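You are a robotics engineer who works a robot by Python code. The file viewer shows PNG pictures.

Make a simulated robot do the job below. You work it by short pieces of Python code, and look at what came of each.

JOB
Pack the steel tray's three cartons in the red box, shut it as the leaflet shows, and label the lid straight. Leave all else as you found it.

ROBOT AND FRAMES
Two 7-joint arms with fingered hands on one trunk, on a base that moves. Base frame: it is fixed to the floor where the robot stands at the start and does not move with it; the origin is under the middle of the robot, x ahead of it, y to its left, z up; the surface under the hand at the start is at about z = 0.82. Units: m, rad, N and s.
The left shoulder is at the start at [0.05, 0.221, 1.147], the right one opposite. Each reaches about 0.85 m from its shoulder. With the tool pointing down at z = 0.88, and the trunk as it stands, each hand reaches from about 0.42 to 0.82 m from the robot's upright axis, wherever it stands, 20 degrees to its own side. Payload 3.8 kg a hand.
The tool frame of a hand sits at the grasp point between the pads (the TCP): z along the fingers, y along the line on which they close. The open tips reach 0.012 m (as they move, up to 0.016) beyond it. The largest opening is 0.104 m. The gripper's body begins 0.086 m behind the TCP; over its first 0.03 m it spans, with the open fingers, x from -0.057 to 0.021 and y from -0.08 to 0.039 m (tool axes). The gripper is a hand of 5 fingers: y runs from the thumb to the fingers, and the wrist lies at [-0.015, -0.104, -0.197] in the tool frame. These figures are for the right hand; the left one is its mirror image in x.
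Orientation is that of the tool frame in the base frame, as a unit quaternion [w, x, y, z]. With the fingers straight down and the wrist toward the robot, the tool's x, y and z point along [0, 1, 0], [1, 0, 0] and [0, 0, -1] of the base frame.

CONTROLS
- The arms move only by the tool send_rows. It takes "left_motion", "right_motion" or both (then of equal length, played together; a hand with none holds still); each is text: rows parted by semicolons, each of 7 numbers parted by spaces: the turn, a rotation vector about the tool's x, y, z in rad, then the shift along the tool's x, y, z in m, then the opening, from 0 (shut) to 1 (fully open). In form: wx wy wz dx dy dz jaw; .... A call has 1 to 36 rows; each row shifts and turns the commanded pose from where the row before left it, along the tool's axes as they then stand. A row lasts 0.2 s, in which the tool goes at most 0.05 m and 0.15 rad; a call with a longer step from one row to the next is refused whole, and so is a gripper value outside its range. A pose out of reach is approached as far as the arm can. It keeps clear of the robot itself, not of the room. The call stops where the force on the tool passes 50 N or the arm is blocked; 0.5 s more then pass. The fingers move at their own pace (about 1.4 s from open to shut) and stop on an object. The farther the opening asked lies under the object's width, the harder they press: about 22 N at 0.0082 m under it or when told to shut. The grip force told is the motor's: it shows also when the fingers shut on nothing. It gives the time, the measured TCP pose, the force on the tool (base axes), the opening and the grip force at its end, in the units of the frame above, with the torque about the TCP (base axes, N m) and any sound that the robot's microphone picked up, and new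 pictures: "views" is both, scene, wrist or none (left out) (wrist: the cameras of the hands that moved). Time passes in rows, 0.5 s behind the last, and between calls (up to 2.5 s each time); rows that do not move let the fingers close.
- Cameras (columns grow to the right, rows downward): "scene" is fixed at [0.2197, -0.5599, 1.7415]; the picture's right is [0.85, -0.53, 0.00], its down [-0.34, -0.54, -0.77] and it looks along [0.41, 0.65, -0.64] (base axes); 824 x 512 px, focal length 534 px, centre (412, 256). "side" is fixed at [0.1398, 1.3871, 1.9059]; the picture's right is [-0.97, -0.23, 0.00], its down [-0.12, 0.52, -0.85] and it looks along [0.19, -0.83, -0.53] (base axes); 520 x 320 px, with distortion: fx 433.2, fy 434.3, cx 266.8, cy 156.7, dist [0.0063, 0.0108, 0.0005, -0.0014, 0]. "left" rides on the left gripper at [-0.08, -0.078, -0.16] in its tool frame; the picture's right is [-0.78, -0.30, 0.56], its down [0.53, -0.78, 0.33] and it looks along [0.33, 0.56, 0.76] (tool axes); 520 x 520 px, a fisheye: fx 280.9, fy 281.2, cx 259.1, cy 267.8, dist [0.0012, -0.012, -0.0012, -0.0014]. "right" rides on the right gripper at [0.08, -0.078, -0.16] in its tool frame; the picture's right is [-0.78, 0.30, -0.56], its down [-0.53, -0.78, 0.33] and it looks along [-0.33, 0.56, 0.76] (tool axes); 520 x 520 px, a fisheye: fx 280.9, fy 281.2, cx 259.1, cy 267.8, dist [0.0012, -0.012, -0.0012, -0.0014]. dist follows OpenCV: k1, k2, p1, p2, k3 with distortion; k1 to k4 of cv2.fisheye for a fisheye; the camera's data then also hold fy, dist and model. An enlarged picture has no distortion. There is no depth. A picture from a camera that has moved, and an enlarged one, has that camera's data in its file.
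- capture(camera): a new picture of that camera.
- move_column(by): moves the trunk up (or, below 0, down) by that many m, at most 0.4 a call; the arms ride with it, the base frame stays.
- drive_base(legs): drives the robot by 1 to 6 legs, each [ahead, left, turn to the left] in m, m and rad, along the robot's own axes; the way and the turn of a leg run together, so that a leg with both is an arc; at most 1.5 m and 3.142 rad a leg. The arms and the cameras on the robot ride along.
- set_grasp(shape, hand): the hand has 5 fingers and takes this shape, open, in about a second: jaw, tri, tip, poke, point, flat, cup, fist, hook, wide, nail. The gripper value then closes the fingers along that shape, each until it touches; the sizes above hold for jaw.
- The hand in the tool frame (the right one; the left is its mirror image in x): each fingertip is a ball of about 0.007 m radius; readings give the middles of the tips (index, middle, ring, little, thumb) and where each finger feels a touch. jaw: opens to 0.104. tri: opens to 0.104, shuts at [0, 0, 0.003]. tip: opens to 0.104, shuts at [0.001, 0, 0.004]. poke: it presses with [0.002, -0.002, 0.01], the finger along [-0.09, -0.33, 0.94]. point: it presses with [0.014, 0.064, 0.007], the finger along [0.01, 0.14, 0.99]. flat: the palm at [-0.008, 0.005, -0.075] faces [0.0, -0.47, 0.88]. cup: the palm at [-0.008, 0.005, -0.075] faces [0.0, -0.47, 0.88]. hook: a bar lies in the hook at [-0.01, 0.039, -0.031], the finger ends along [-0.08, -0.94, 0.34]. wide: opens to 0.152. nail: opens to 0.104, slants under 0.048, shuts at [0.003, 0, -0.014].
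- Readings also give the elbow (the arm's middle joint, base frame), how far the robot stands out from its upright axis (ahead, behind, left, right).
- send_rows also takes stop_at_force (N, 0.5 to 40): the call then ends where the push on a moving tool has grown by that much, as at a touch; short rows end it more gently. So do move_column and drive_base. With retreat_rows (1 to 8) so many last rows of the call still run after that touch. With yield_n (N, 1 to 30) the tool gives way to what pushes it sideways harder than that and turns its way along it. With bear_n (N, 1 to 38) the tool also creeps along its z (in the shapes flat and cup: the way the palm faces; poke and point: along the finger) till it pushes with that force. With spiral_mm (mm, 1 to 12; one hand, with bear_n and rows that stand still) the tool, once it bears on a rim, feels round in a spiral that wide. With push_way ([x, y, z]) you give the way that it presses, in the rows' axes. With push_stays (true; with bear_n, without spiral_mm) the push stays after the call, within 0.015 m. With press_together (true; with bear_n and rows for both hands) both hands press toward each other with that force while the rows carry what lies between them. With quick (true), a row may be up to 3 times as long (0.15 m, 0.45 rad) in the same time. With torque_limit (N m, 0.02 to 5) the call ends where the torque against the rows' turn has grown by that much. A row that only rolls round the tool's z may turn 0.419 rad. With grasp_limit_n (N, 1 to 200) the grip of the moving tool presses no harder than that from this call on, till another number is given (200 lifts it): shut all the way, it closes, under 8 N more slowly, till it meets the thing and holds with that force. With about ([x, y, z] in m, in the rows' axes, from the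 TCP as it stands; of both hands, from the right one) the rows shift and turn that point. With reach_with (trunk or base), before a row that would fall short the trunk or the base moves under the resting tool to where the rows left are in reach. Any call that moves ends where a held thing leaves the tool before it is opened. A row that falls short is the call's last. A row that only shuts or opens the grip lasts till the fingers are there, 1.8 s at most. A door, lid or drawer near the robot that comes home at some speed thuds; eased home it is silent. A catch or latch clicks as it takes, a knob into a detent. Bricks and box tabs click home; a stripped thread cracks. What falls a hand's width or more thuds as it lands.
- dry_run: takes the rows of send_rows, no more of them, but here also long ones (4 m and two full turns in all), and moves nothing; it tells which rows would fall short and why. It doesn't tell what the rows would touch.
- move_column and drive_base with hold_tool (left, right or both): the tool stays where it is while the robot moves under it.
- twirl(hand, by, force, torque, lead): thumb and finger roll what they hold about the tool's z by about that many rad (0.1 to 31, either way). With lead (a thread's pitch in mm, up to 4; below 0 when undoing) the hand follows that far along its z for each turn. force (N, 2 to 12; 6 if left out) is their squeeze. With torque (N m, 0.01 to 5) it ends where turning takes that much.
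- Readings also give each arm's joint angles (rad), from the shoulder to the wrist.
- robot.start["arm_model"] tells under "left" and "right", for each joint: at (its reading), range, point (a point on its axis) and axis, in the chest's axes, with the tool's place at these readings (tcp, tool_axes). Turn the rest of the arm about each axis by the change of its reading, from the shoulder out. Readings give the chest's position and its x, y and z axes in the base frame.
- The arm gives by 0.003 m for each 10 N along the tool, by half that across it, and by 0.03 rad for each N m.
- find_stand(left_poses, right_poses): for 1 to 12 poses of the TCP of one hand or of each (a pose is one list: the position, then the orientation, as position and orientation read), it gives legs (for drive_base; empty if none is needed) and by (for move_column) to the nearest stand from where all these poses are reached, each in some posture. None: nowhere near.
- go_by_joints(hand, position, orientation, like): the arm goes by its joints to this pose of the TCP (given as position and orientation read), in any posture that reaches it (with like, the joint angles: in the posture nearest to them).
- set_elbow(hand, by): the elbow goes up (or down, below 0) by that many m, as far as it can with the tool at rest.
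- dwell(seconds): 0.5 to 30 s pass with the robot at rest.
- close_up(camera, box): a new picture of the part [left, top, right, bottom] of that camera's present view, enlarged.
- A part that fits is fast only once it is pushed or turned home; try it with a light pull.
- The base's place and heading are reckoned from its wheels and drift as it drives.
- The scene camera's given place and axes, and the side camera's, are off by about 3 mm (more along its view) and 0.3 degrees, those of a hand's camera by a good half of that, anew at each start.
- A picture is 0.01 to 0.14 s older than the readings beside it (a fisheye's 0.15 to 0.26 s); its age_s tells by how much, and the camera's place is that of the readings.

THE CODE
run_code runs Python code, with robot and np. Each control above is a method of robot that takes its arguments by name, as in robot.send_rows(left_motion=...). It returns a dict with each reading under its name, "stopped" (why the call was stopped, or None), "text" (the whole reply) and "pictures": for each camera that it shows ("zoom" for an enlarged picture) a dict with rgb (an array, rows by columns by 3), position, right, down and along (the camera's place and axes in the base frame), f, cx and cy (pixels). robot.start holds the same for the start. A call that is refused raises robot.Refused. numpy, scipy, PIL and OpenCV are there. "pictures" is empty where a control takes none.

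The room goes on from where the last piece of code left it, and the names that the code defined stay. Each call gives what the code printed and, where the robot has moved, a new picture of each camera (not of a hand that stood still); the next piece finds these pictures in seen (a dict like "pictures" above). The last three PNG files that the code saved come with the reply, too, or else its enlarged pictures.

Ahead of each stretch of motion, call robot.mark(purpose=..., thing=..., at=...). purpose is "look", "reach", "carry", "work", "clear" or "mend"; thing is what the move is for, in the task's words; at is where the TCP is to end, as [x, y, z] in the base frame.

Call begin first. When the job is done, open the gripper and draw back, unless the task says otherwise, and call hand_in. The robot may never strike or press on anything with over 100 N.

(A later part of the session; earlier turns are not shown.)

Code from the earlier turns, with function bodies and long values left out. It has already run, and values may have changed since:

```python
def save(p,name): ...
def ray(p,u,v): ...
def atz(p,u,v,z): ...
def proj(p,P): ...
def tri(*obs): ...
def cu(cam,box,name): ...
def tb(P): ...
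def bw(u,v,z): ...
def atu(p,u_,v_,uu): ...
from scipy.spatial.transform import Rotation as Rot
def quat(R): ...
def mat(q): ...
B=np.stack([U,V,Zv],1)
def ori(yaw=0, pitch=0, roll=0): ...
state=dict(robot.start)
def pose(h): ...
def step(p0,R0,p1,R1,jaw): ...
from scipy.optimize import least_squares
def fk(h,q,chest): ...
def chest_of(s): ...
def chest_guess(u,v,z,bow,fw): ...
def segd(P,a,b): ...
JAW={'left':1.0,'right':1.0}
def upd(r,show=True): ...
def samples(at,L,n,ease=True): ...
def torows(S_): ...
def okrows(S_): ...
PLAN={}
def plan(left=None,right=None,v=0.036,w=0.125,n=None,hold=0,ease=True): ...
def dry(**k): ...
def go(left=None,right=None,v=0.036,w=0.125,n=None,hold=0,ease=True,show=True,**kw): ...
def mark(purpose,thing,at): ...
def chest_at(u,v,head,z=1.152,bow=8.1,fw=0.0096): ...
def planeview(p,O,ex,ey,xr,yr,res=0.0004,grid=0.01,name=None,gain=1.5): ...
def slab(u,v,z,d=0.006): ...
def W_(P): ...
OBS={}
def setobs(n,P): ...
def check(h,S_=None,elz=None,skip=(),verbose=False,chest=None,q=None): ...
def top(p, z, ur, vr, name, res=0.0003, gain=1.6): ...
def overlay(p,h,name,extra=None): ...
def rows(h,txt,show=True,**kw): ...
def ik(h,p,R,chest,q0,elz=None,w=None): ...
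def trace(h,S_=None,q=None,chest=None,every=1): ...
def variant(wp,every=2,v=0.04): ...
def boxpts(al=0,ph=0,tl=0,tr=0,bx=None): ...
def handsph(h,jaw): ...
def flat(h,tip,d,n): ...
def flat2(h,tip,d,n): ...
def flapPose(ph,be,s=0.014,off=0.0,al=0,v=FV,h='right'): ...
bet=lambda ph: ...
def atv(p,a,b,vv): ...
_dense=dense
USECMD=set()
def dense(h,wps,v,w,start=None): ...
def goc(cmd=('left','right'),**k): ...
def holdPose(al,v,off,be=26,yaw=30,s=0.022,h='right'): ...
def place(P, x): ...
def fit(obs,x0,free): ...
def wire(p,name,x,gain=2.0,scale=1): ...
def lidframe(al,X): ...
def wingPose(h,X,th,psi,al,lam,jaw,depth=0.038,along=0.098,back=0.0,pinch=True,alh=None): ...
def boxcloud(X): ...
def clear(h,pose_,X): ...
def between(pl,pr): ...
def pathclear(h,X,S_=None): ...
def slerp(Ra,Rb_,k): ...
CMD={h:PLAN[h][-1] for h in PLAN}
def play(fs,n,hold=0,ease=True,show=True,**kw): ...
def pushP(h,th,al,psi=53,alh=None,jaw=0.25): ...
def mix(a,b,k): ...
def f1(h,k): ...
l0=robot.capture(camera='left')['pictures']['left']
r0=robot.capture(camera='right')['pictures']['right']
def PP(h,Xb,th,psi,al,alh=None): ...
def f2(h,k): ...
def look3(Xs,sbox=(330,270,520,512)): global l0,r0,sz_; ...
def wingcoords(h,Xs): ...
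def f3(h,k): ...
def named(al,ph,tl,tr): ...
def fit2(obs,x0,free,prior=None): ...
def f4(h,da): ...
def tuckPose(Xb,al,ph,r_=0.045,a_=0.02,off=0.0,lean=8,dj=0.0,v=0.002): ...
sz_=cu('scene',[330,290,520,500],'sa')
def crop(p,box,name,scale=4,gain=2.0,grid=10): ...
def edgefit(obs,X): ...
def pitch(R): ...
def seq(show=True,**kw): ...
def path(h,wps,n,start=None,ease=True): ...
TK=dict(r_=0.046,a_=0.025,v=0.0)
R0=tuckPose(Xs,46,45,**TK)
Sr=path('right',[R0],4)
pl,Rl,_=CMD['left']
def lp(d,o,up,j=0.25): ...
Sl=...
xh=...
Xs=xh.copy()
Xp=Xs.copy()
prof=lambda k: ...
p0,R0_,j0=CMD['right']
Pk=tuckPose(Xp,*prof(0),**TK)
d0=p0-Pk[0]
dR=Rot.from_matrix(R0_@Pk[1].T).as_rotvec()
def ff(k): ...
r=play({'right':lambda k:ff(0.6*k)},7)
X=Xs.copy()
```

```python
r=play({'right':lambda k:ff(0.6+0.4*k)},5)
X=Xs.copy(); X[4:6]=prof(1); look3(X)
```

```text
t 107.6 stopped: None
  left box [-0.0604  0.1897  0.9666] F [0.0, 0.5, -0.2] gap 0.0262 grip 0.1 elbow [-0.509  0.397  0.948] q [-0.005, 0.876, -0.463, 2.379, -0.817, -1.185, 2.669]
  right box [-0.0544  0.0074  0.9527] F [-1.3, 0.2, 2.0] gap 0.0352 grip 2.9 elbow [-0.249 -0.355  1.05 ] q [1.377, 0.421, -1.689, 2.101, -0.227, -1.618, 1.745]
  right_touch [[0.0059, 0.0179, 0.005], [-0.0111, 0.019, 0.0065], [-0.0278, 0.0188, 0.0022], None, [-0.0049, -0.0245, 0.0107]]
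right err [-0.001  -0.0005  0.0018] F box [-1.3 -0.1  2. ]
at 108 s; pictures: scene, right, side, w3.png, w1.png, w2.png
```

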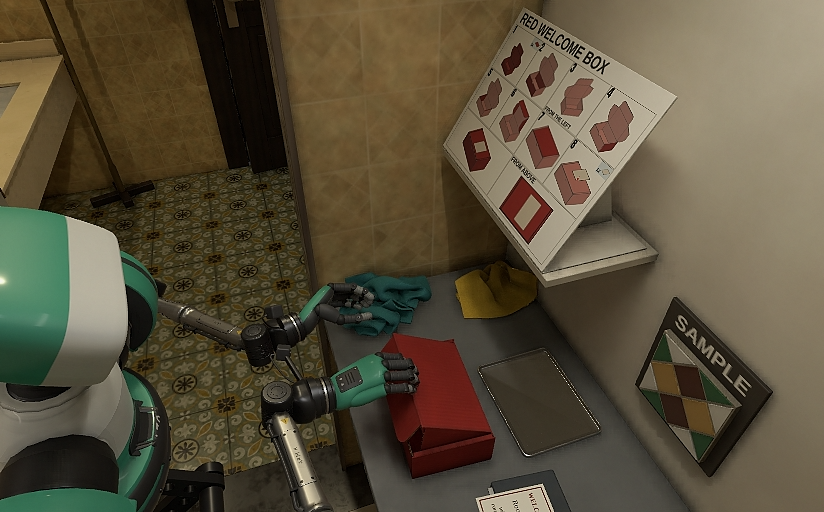

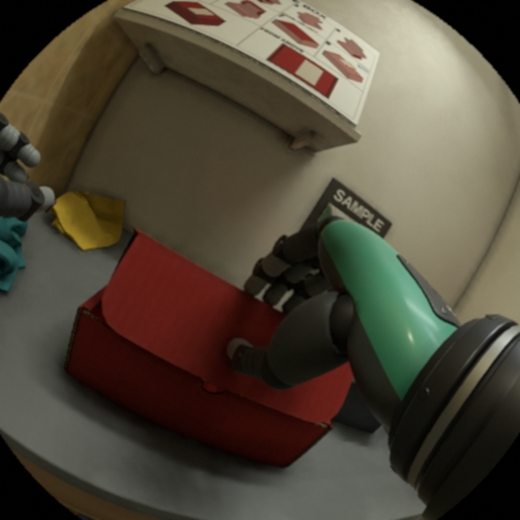

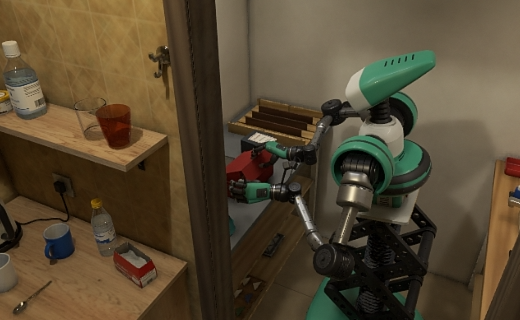

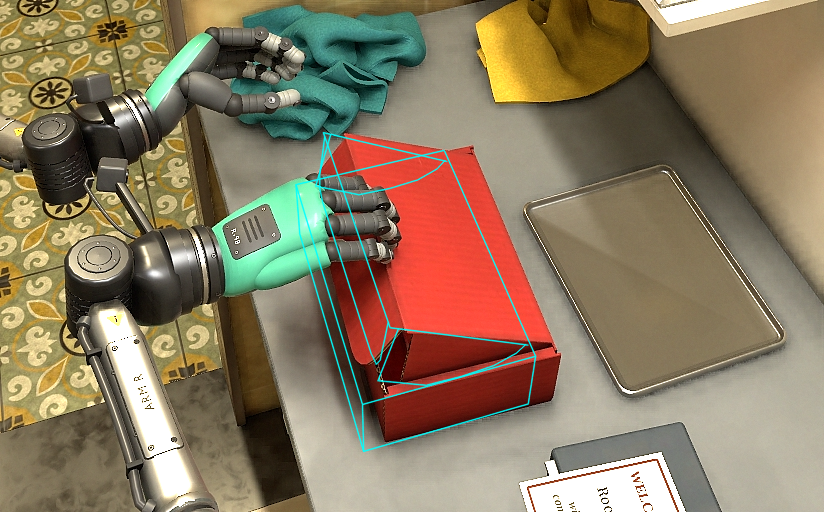

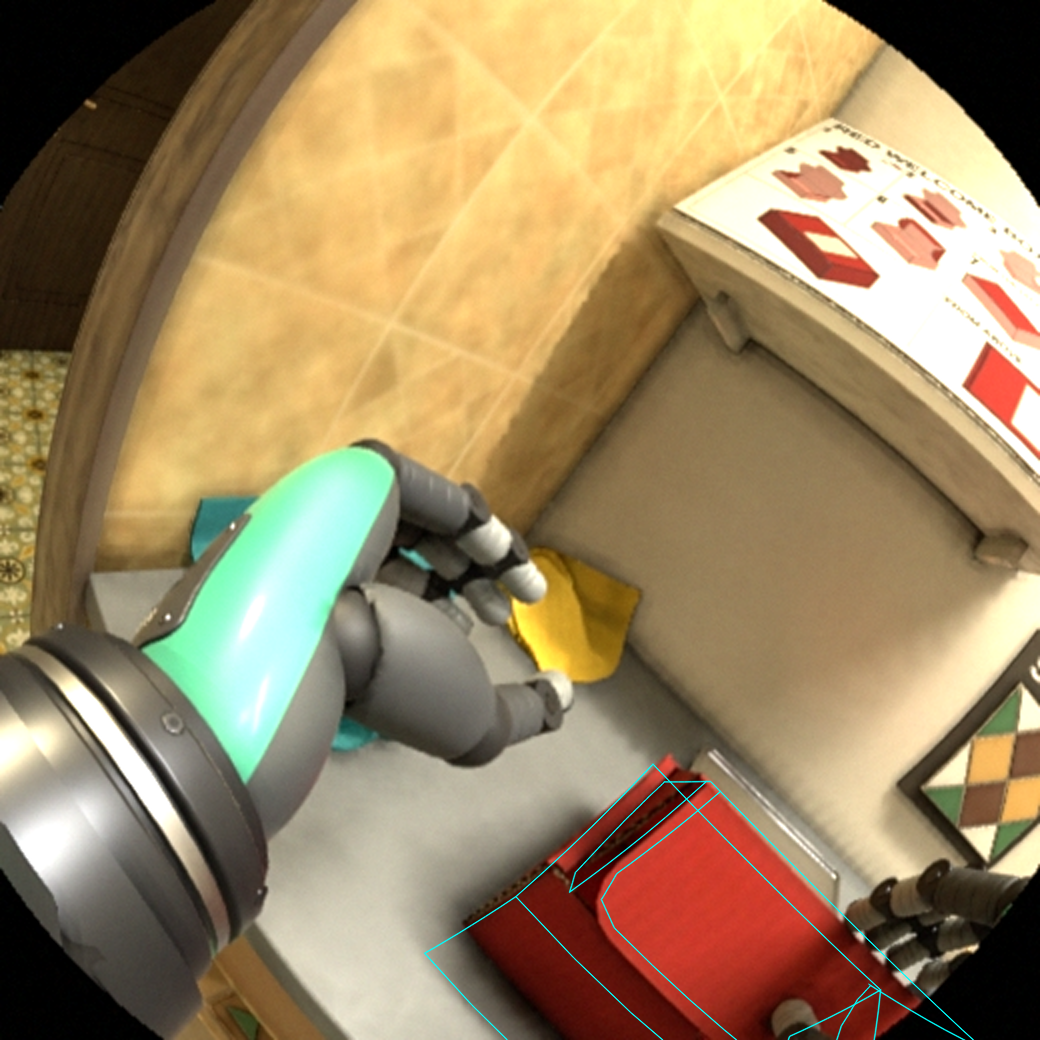

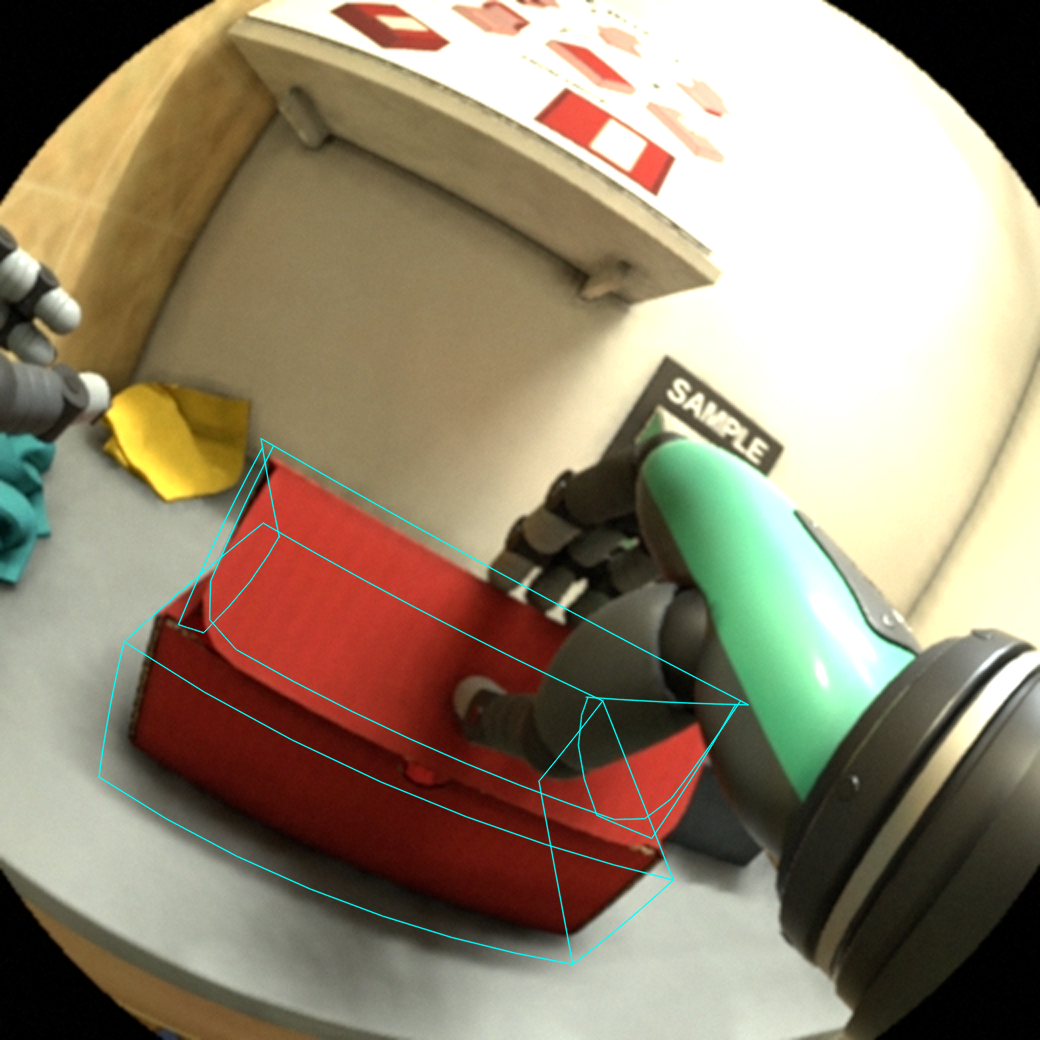

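```python
z2=cu('scene',[385,385,505,485],'z2')
crop(z2,(0,0,824,512),'c1',1,grid=20)
crop(r0,(50,215,380,480),'c2',3)
crop(l0,(220,360,480,520),'c3',4)
print(z2['rgb'].shape)
```

```text
(512, 824, 3)
at 108 s; pictures: c1.png, c2.png, c3.png
```

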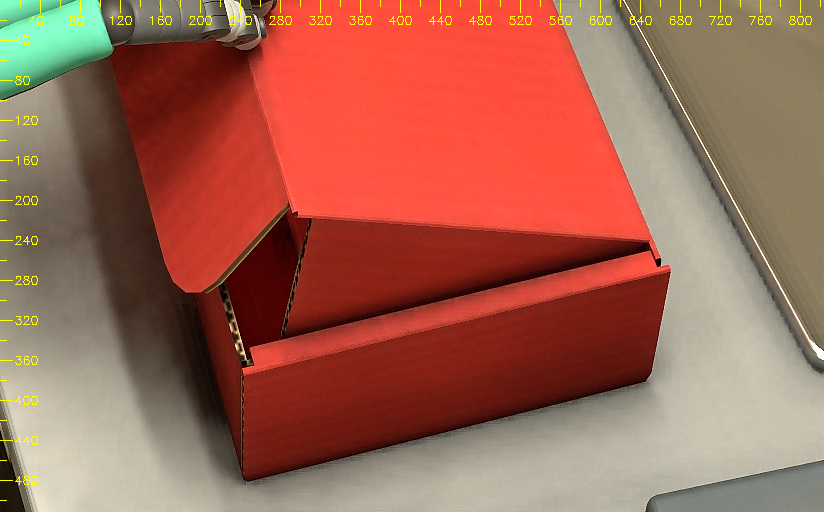

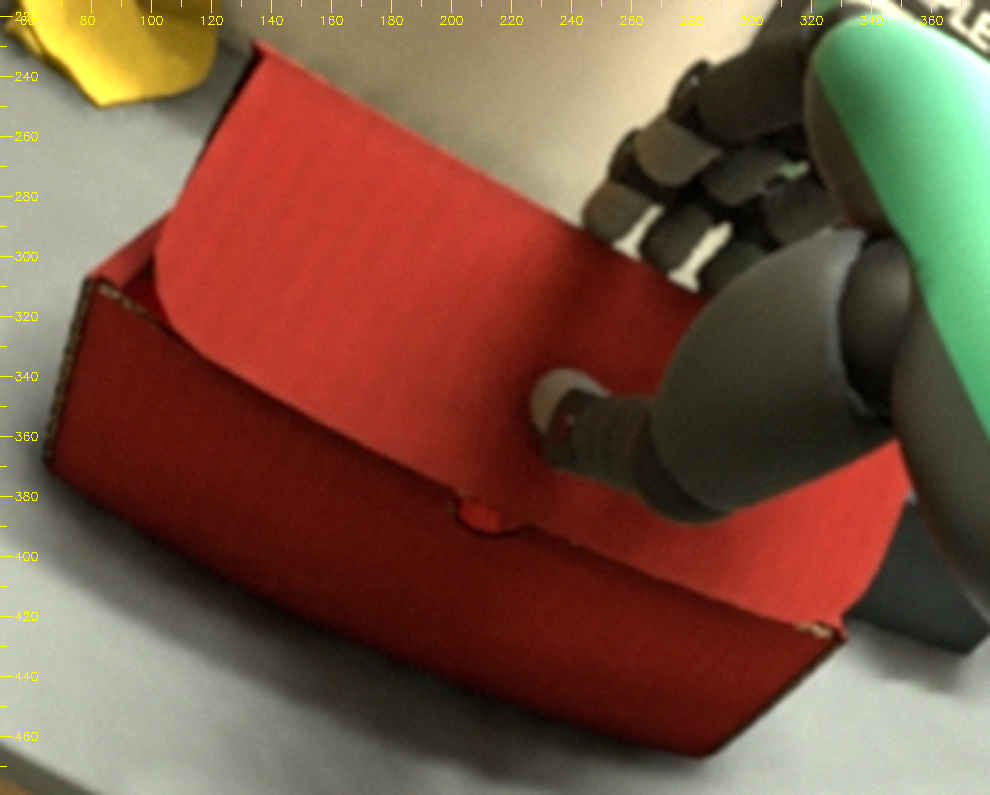

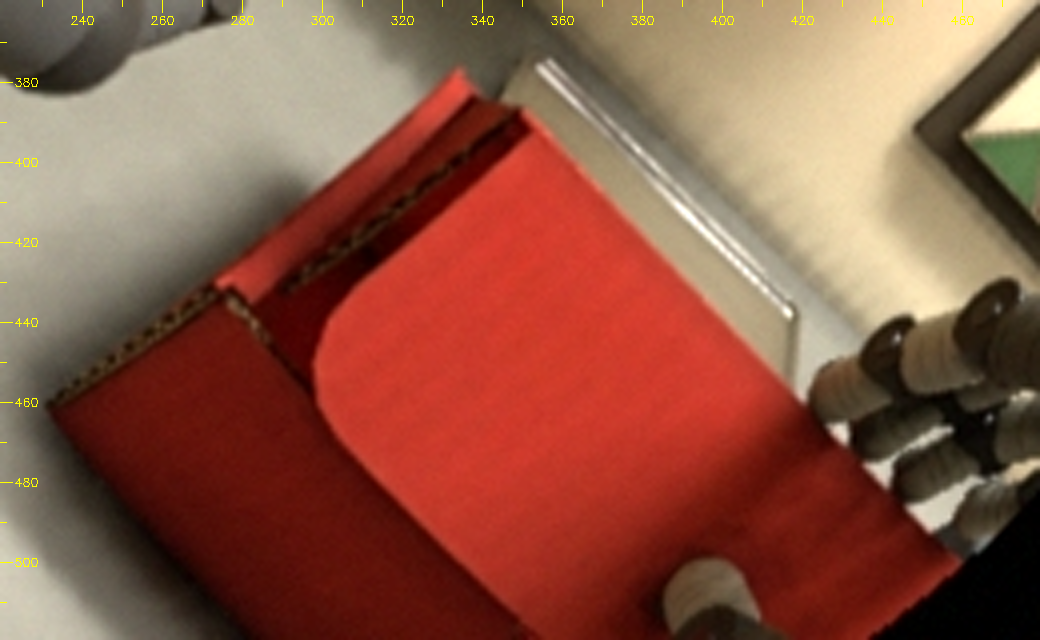

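```python
obs=[(z2,'FRt',243,371),(z2,'FRb',245,481),(z2,'BRt',670,268),(z2,'BRb',649,380),(z2,'KR',293,215),(r0,'FLt',78,307),(r0,'FLb',65,371),(r0,'FRb',284,467),(r0,'FRt',332,427),(r0,'KL',134,228),(l0,'FLb',231,461),(l0,'FLt',273,430),(l0,'KL',349,386),(l0,'BLt',334,377)]
X=fit(obs,X,[0,1,2,3,4])
def edgefit2(obs,X):
    def f(y):
        N=named(X[4],y[0],90,90); a=W_(place(N['EL'],X))[0]; b=W_(place(N['ER'],X))[0]; Yw=(a-b)/np.linalg.norm(a-b); out=[]
        for p,px,py in obs:
            o,d=ray(p,px,py); c=np.cross(d,Yw); out.append((a-o)@c/np.linalg.norm(c))
        return out
    r=least_squares(f,[X[5]]); print(r.x,(r.fun*1000).round(1)); return r.x[0]
X[5]=edgefit2([(r0,120,336),(r0,190,375),(r0,300,417),(l0,320,486),(l0,345,513),(z2,138,150),(z2,160,240)],X)
N=named(*X[4:]); print('tip in box',N['EL'],'K',N['KL'])
tips=np.array(state['right_fingertips']); p,R=pose('right'); print([tb(p+R@t) for t in tips]); print('K world',place(N['KL'],X),place(N['KR'],X),'E',place(N['EL'],X),place(N['ER'],X))
Xs=X.copy()
wire(z2,'w3',X); wire(l0,'w1',X,scale=2); wire(r0,'w2',X,scale=2)
```

```text
u,v,yaw,tilt,al,ph,tl,tr [  0.0159   0.0037  -4.1575  -0.3712  61.2853 116.      90.      90.    ] res mm [0.9 1.7 3.3 1.6 1.2 1.8 2.5 2.1 4.  0.7 1.9 1.9 2.7 1.4]
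[86.2206] [ 0.5  1.4 -0.9 -1.5  0.2 -0.2  0.5]
tip in box [-0.0917  0.081   0.9055] K [-0.0547  0.104   0.9637]
[array([-0.0345,  0.013 ,  0.9672]), array([-0.0329, -0.0047,  0.9657]), array([-0.035 , -0.0215,  0.9658]), array([-0.0443, -0.0366,  0.9722]), array([-0.0688,  0.009 ,  0.9361])]
K world [[-0.032   0.1115  0.9628]] [[-0.0471 -0.096   0.9628]] E [[-0.0703  0.0912  0.9044]] [[-0.082  -0.0704  0.9044]]
at 108 s; pictures: w3.png, w1.png, w2.png
```

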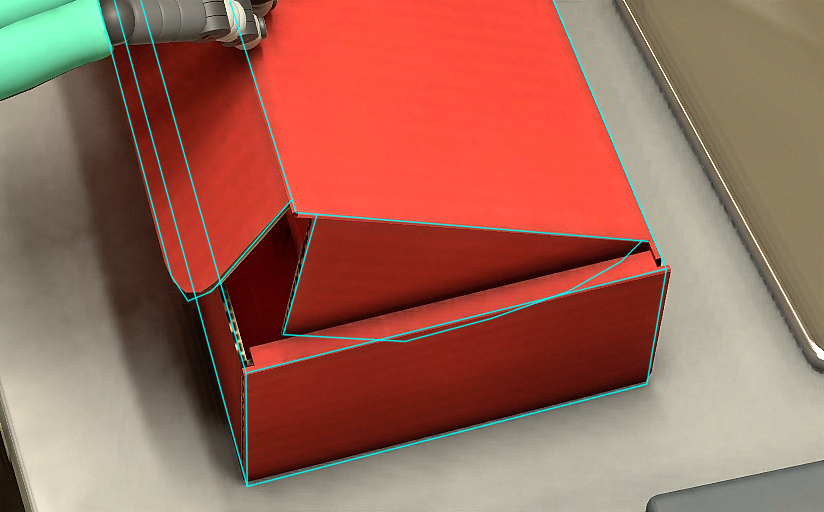

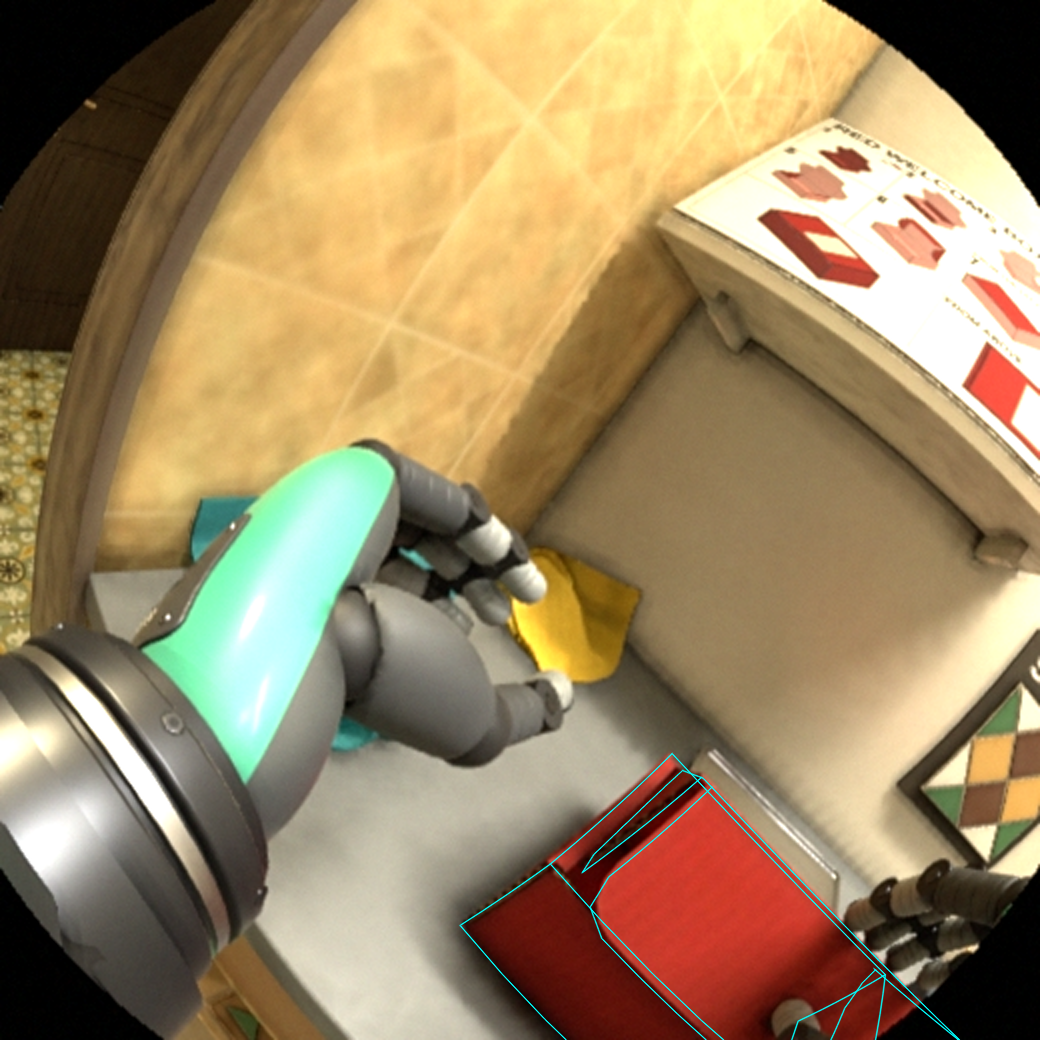

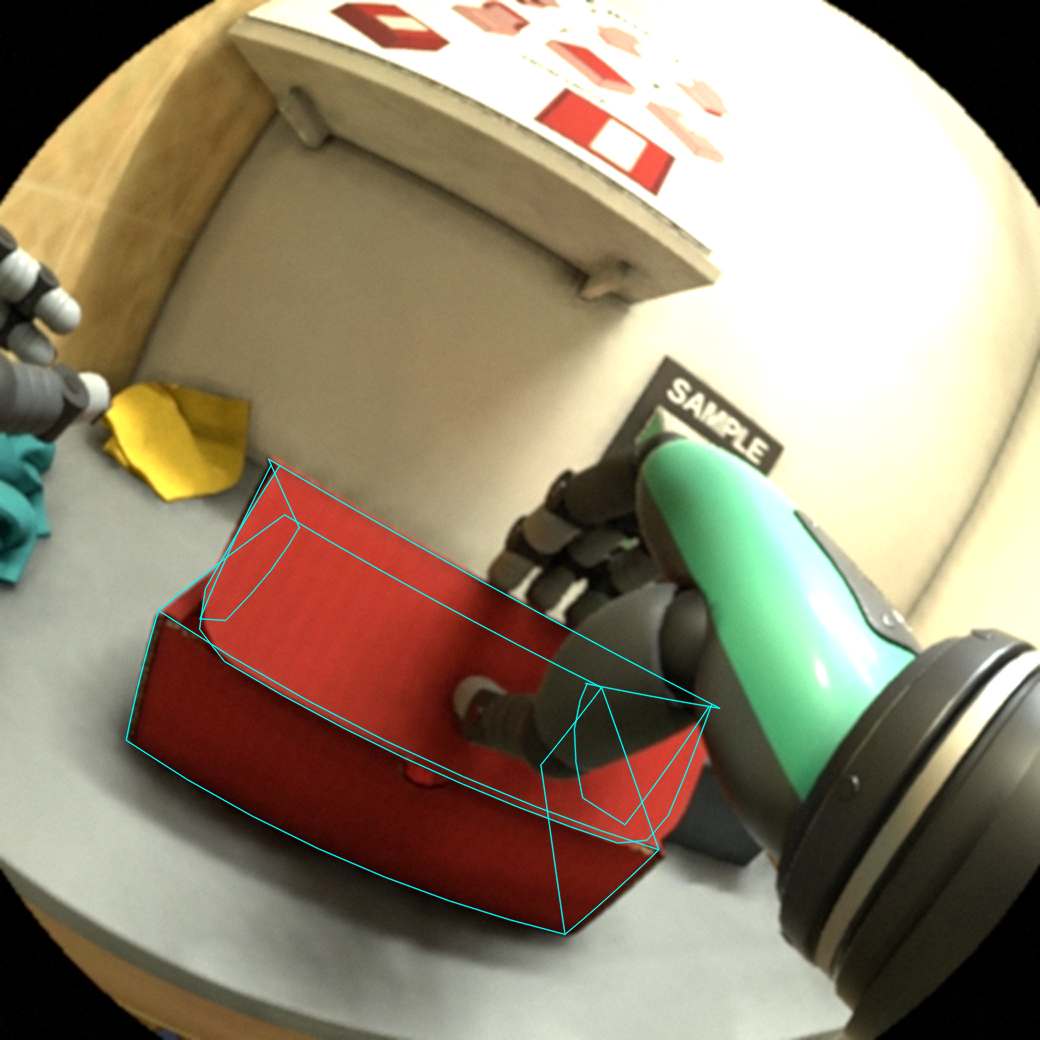

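```python
print({k:v.n for k,v in OBS.items()})
am=robot.start['arm_model']['left']; print([j['range'] for j in am['joints']] if 'joints' in am else am.keys())
print('tray corners',[tb(atz(sz_,a,b,0.838)).round(3) for a,b in ((524,207),(625,394),(785,340),(668,165))])
Xs[3]=0
BC=boxcloud(Xs)
def contact(R,j,v,z):
    P,r_,nm=handsph('left',j)
    for u in np.arange(0.17,0.08,-0.001):
        Q=bw(u,v,z)+P@R.T
        d=np.minimum(BC['walls'].query(Q)[0],BC['lid'].query(Q)[0])-r_; k=np.argmin(d)
        if d[k]<0.001: return u,nm[k],tb(Q[k]).round(3)
q0=np.array(state['left_joint angles']); c=chest_of(state)
Rl=CMD['left'][1]
for yaw in (-30,-45,-60,-75):
  for pit in (0,15,30):
    for roll in (0,-15,15):
        R=ori(yaw,pit,roll); cc=contact(R,0.0,0.02,0.882)
        if cc is None: continue
        p=bw(cc[0],0.02,0.882); q=q0
        for k in np.linspace(0,1,12)[1:]:
            q,e,er,pts=ik('left',CMD['left'][0]*(1-k)+p*k+[0,0,0.1*np.sin(np.pi*k)],slerp(Rl,R,k),c,q,None)
        print(yaw,pit,roll,round(cc[0],3),cc[1:],'rot',round(Rot.from_matrix(Rl.T@R).magnitude(),2),'e',round(e,3),'elb',tb(pts[3]).round(2),'q',np.round(q,1),between((p,R,0),CMD['right']))
```

```text
{'lid': 3050, 'walls': 2314, 'stand': 1976, 'shelf': 3488, 'rack': 2384, 'room': 11470, 'cloth': 842}
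dict_keys(['at', 'range', 'point', 'axis', 'slides', 'tcp', 'tool_axes'])
tray corners [array([0.139, 0.071, 0.838]), array([ 0.139, -0.14 ,  0.838]), array([ 0.299, -0.14 ,  0.838]), array([0.302, 0.073, 0.838])]
-30 0 0 0.112 ('thumb', array([0.103, 0.025, 0.897])) rot 1.96 e 0.0 elb [-0.24  0.27  1.05] q [ 1.3  0.4 -1.1  1.2  1.  -1.   0.2] (0.031, 'cam', 'finger')
-30 0 -15 0.11 ('thumb', array([0.103, 0.029, 0.896])) rot 1.86 e 0.0 elb [-0.24  0.27  1.06] q [ 1.3  0.4 -1.1  1.   1.3 -1.   0. ] (0.058, 'cam', 'finger')
-30 0 15 0.114 ('thumb', array([0.103, 0.022, 0.896])) rot 2.07 e 0.0 elb [-0.24  0.26  1.05] q [ 1.3  0.4 -1.2  1.3  0.7 -1.1  0.3] (-0.001, 'cam', 'finger')
-30 15 0 0.119 ('thumb', array([0.09 , 0.037, 0.909])) rot 1.8 e 0.0 elb [-0.26  0.31  1.05] q [ 1.3  0.6 -1.2  1.4  0.9 -0.7  0.4] (-0.009, 'cam', 'finger')
-30 15 -15 0.118 ('thumb', array([0.092, 0.043, 0.908])) rot 1.67 e 0.0 elb [-0.26  0.32  1.05] q [ 1.3  0.6 -1.3  1.3  1.3 -0.6  0.2] (0.025, 'cam', 'finger')
-30 15 15 0.124 ('thumb', array([0.091, 0.031, 0.908])) rot 1.94 e 0.0 elb [-0.26  0.3   1.04] q [ 1.3  0.5 -1.2  1.4  0.6 -0.8  0.4] (-0.029, 'cam', 'finger')
-30 30 0 0.163 ('wrist', array([0.007, 0.127, 1.001])) rot 1.65 e 0.0 elb [-0.25  0.31  1.08] q [ 1.4  0.6 -1.6  1.3  0.7 -0.3  0.8] (-0.012, 'cam', 'finger')
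-30 30 -15 0.137 ('thumb', array([0.105, 0.044, 0.899])) rot 1.5 e 0.0 elb [-0.26  0.33  1.1 ] q [ 1.5  0.6 -1.7  1.3  0.8 -0.1  1. ] (0.008, 'cam', 'finger')
-30 30 15 0.17 ('cam', array([-0.022,  0.005,  0.961])) rot 1.83 e 0.0 elb [-0.26  0.3   1.06] q [ 1.3  0.5 -1.4  1.3  0.4 -0.4  0.7] (-0.019, 'cam', 'finger')
-45 0 0 0.111 ('thumb', array([0.104, 0.027, 0.897])) rot 2.13 e 0.0 elb [-0.24  0.27  1.07] q [ 1.4  0.4 -1.2  1.1  1.3 -1.  -0.2] (0.027, 'cam', 'finger')
-45 0 -15 0.108 ('thumb', array([0.103, 0.03 , 0.896])) rot 2.06 e 0.0 elb [-0.23  0.25  1.07] q [ 1.4  0.3 -1.1  0.8  1.6 -1.1 -0.4] (0.067, 'cam', 'finger')
-45 0 15 0.113 ('thumb', array([0.103, 0.025, 0.896])) rot 2.22 e 0.0 elb [-0.24  0.28  1.07] q [ 1.4  0.4 -1.2  1.3  1.  -1.  -0. ] (-0.009, 'cam', 'finger')
-45 15 0 0.114 ('thumb', array([0.09 , 0.044, 0.909])) rot 1.97 e 0.0 elb [-0.26  0.32  1.08] q [ 1.4  0.6 -1.4  1.3  1.5 -0.6 -0.2] (0.01, 'cam', 'finger')
-45 15 -15 0.111 ('thumb', array([0.103, 0.032, 0.893])) rot 1.87 e 0.0 elb [-0.25  0.31  1.07] q [ 1.4  0.5 -1.3  1.1  1.9 -0.7 -0.4] (0.049, 'cam', 'finger')
-45 15 15 0.121 ('thumb', array([0.092, 0.039, 0.908])) rot 2.08 e 0.0 elb [-0.26  0.32  1.08] q [ 1.4  0.6 -1.5  1.4  1.1 -0.6  0. ] (-0.018, 'cam', 'finger')
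-45 30 0 0.133 ('thumb', array([0.105, 0.048, 0.899])) rot 1.82 e 0.0 elb [-0.25  0.32  1.14] q [ 1.7  0.6 -2.1  1.2  0.5  0.1  1.2] (0.026, 'cam', 'finger')
-45 30 -15 0.13 ('thumb', array([0.105, 0.051, 0.899])) rot 1.69 e 0.0 elb [-0.24  0.31  1.13] q [ 1.7  0.5 -2.1  1.1  0.4  0.3  1.5] (0.05, 'cam', 'finger')
-45 30 15 0.17 ('cam', array([-0.019,  0.055,  0.961])) rot 1.96 e 0.0 elb [-0.24  0.3   1.12] q [ 1.7  0.5 -2.   1.1  0.4  0.   1. ] (0.01, 'cam', 'finger')
-60 0 0 0.109 ('thumb', array([0.104, 0.029, 0.897])) rot 2.32 e 0.0 elb [-0.23  0.25  1.09] q [ 1.5  0.4 -1.3  0.9  1.6 -1.  -0.6] (0.039, 'cam', 'finger')
-60 0 -15 0.105 ('thumb', array([0.103, 0.031, 0.896])) rot 2.27 e 0.0 elb [-0.22  0.16  1.11] q [ 1.5  0.  -1.2  0.2  1.9 -1.3 -0.9] (0.083, 'cam', 'finger')
-60 0 15 0.112 ('thumb', array([0.103, 0.027, 0.896])) rot 2.38 e 0.0 elb [-0.24  0.28  1.08] q [ 1.5  0.5 -1.4  1.2  1.3 -0.9 -0.4] (-0.004, 'cam', 'finger')
-60 15 0 0.11 ('thumb', array([0.103, 0.032, 0.894])) rot 2.15 e 0.0 elb [-0.23  0.25  1.2 ] q [ 2.   0.3 -2.6  1.1  0.4  0.5  1.5] (0.046, 'cam', 'finger')
-60 15 -15 0.108 ('thumb', array([0.104, 0.034, 0.893])) rot 2.08 e 0.0 elb [-0.22  0.23  1.16] q [ 1.9  0.2 -2.6  0.7  0.4  0.9  1.8] (0.079, 'cam', 'finger')
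-60 15 15 0.115 ('thumb', array([0.092, 0.046, 0.908])) rot 2.24 e 0.0 elb [-0.23  0.26  1.22] q [ 2.1  0.3 -2.6  1.3  0.6  0.3  1.1] (0.024, 'cam', 'finger')
-60 30 0 0.125 ('thumb', array([0.105, 0.054, 0.899])) rot 2.0 e 0.0 elb [-0.25  0.31  1.1 ] q [ 1.5  0.6 -1.7  1.  -0.3  0.5  1.6] (0.069, 'cam', 'finger')
-60 30 -15 0.122 ('thumb', array([0.106, 0.057, 0.899])) rot 1.9 e 0.0 elb [-0.24  0.28  1.09] q [ 1.5  0.5 -1.7  0.8 -0.2  0.8  1.8] (0.089, 'cam', 'finger')
-60 30 15 0.17 ('cam', array([-0.004,  0.103,  0.961])) rot 2.11 e 0.0 elb [-0.24  0.28  1.08] q [ 1.5  0.5 -1.6  0.9 -0.4  0.5  1.5] (0.06, 'cam', 'finger')
-75 0 0 0.106 ('thumb', array([0.103, 0.03 , 0.897])) rot 2.51 e 0.0 elb [-0.22  0.22  1.11] q [ 1.6  0.2 -1.5  0.6  2.  -1.1 -1.1] (0.062, 'cam', 'finger')
-75 0 -15 0.105 ('finger', array([0.098, 0.01 , 0.88 ])) rot 2.49 e 0.03 elb [-0.22  0.17  1.11] q [ 1.6  0.1 -1.4  0.2  2.1 -1.4 -1.1] (0.103, 'cam', 'finger')
-75 0 15 0.11 ('thumb', array([0.104, 0.029, 0.896])) rot 2.55 e 0.0 elb [-0.23  0.28  1.11] q [ 1.6  0.4 -1.6  1.1  1.8 -0.8 -0.9] (0.028, 'cam', 'finger')
-75 15 0 0.107 ('thumb', array([0.103, 0.034, 0.894])) rot 2.35 e 0.0 elb [-0.22  0.25  1.14] q [ 1.8  0.3 -2.2  0.8 -0.1  0.9  1.6] (0.081, 'cam', 'finger')
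-75 15 -15 0.105 ('finger', array([0.099, 0.01 , 0.882])) rot 2.3 e 0.014 elb [-0.22  0.19  1.1 ] q [ 1.6  0.1 -2.1  0.2 -0.1  1.3  1.8] (0.109, 'cam', 'finger')
-75 15 15 0.11 ('thumb', array([0.103, 0.033, 0.893])) rot 2.41 e 0.0 elb [-0.23  0.28  1.17] q [ 1.9  0.4 -2.2  1.1 -0.1  0.5  1.4] (0.065, 'cam', 'finger')
-75 30 0 0.116 ('thumb', array([0.106, 0.058, 0.899])) rot 2.19 e 0.0 elb [-0.24  0.25  1.05] q [ 1.3  0.3 -1.1  0.6 -0.9  1.1  1.7] (0.107, 'cam', 'finger')
-75 30 -15 0.112 ('thumb', array([0.106, 0.06 , 0.899])) rot 2.11 e 0.011 elb [-0.22  0.19  1.08] q [ 1.4  0.1 -1.2  0.2 -0.7  1.3  1.7] (0.123, 'cam', 'finger')
-75 30 15 0.121 ('thumb', array([0.106, 0.057, 0.899])) rot 2.28 e 0.0 elb [-0.26  0.28  1.02] q [ 1.2  0.4 -0.9  0.9 -1.1  0.9  1.6] (0.098, 'cam', 'finger')
at 108 s; pictures: none, as the robot has not moved
```

```python
RB=ori(-32,4,-13); cc=contact(RB,0.0,0.01,0.880); print(cc)
uB=cc[0]+0.006
pl,Rl,jl=CMD['left']
wps=[(bw(-0.02,0.185,1.0),slerp(Rl,RB,0.3),0.15),(bw(0.06,0.13,0.995),slerp(Rl,RB,0.7),0.0),(bw(uB+0.004,0.04,0.945),slerp(Rl,RB,0.96),0),(bw(uB+0.002,0.012,0.905),RB,0),(bw(uB,0.01,0.880),RB,0)]
USECMD.add('left'); m=plan(left=wps); USECMD.clear()
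print(len(PLAN['left'])); pathclear('left',Xs); check('left',skip=('lid','walls')); print(min(between(P_,CMD['right']) for P_ in PLAN['left']))
print(robot.dry_run(**m)['text'])
```

```text
(np.float64(0.10999999999999996), 'thumb', array([0.102, 0.019, 0.894]))
19
left {'lid': (0.007, 'thumb', 18), 'walls': (0.006, 'thumb', 18)}
left {} ikerr 0.0 elbow end [-0.245  0.274  1.054] min z 0.949 q [ 1.32  0.42 -1.13  1.07  1.34 -0.91  0.03]
(0.026, 'cam', 'cam')
every row is in reach
left fingertips at the last pose, as now bent (base frame): [[0.689, -0.102, 0.88], [0.701, -0.091, 0.876], [0.713, -0.078, 0.876], [0.726, -0.067, 0.885], [0.664, -0.07, 0.877]]
at 108 s; pictures: scene, side
```

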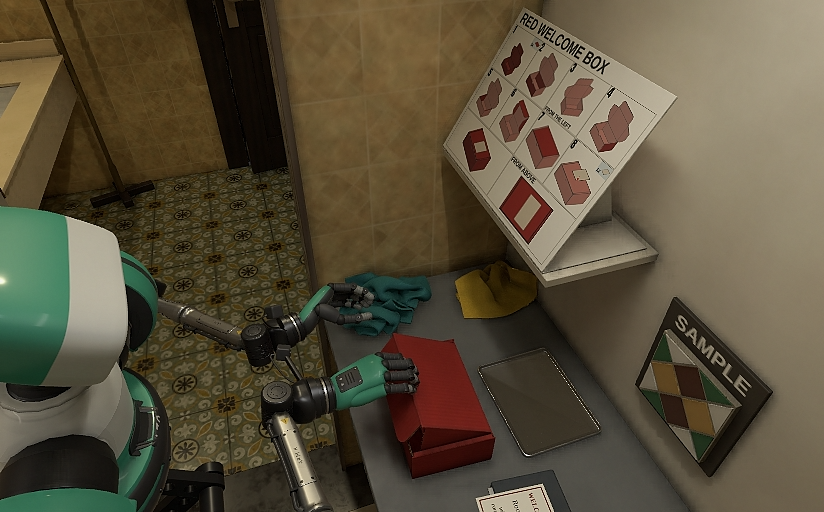

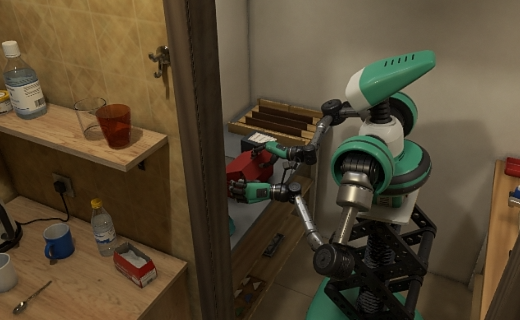

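```python
wps=[(bw(0.0,0.20,0.998),slerp(Rl,RB,0.3),0.15),(bw(0.08,0.14,0.995),slerp(Rl,RB,0.68),0.0),(bw(uB+0.005,0.045,0.945),slerp(Rl,RB,0.96),0),(bw(uB+0.003,0.013,0.905),RB,0),(bw(uB,0.01,0.880),RB,0)]
USECMD.add('left'); m=plan(left=wps); USECMD.clear()
print(len(PLAN['left'])); pathclear('left',Xs); check('left',skip=('lid','walls')); b=min(between(P_,CMD['right']) for P_ in PLAN['left']); print(b)
assert b[0]>0.035
mark('reach','the back wall of the red box',wps[-1][0])
r=goc(left=wps)
look3(Xs)
```

```text
19
left {'lid': (0.007, 'thumb', 18), 'walls': (0.006, 'thumb', 18)}
left {} ikerr 0.0 elbow end [-0.244  0.277  1.062] min z 0.949 q [ 1.35  0.43 -1.19  1.07  1.39 -0.88  0.03]
(0.026, 'cam', 'cam')
Traceback (most recent call last):
  File "code105", line 4, in <module>
    assert b[0]>0.035
           ^^^^^^^^^^
AssertionError
at 108 s; pictures: none, as the robot has not moved
```

```python
for i,P_ in enumerate(PLAN['left']): print(i,tb(P_[0]),between(P_,CMD['right']), tb(P_[0]+P_[1]@np.array([-0.085,-0.085,-0.17])))
print(tb(CMD['right'][0]+CMD['right'][1]@np.array([0.085,-0.085,-0.17])))
```

```text
0 [-0.0613  0.1888  0.9651] (0.026, 'cam', 'cam') [-0.2388  0.1384  1.0617]
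1 [-0.0546  0.1921  0.9705] (0.036, 'cam', 'cam') [-0.2325  0.1463  1.0685]
2 [-0.0411  0.1967  0.9808] (0.049, 'wrist', 'cam') [-0.2191  0.1598  1.0823]
3 [-0.0276  0.199   0.9896] (0.065, 'wrist', 'cam') [-0.2047  0.1709  1.0952]
4 [-0.0139  0.1999  0.9957] (0.083, 'wrist', 'cam') [-0.1893  0.1799  1.1061]
5 [-0.0001  0.2     0.998 ] (0.102, 'wrist', 'cam') [-0.1729  0.1877  1.1136]
6 [0.0141 0.1973 0.9979] (0.12, 'wrist', 'cam') [-0.1551  0.192   1.1192]
7 [0.0289 0.1898 0.9976] (0.135, 'wrist', 'cam') [-0.136   0.1907  1.1249]
8 [0.0437 0.1788 0.9972] (0.147, 'cam', 'cam') [-0.116   0.185   1.1306]
9 [0.058  0.1654 0.9965] (0.154, 'thumb', 'finger') [-0.0959  0.1759  1.1364]
10 [0.0713 0.1507 0.9957] (0.15, 'thumb', 'finger') [-0.0763  0.1646  1.142 ]
11 [0.0832 0.1357 0.9944] (0.146, 'thumb', 'finger') [-0.0574  0.1518  1.1471]
12 [0.0961 0.1161 0.9881] (0.139, 'thumb', 'finger') [-0.0374  0.1333  1.147 ]
13 [0.1085 0.0923 0.9765] (0.132, 'thumb', 'finger') [-0.0174  0.1095  1.1414]
14 [0.1177 0.0672 0.9612] (0.117, 'cam', 'finger') [-0.0005  0.0833  1.1318]
15 [0.121  0.0435 0.9438] (0.101, 'cam', 'finger') [0.0102 0.0574 1.1195]
16 [0.1198 0.0182 0.9171] (0.076, 'cam', 'finger') [0.0122 0.0309 1.0949]
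17 [0.1177 0.0109 0.8927] (0.055, 'cam', 'finger') [0.0114 0.0231 1.0713]
18 [0.116 0.01  0.88 ] (0.044, 'cam', 'finger') [0.0097 0.0222 1.0586]
[-0.2365  0.0755  1.0235]
at 108 s; pictures: none, as the robot has not moved
```

```python
mark('reach','the back wall of the red box',wps[-1][0])
r=goc(left=wps)
look3(Xs)
```

```text
t 109.2 stopped: stopped in row 6 (right hand): the held thing left the tool; the commanded pose is now the measured one
  left box [-0.0105  0.202   0.9979] F [0.0, 0.3, -0.6] gap 0.015 grip 13.7 elbow [-0.476  0.457  1.049] q [0.15, 1.26, -0.328, 2.3, -0.286, -0.78, 2.438]
  right box [-0.0561  0.0079  0.9539] F [-1.0, 0.3, 1.9] gap 0.0383 grip 0.1 elbow [-0.249 -0.355  1.05 ] q [1.377, 0.421, -1.689, 2.103, -0.227, -1.62, 1.745]
  right_touch [None, None, None, None, [-0.0059, -0.0302, 0.013]]
at 109 s; pictures: scene, right, left, side, w3.png, w1.png, w2.png
```

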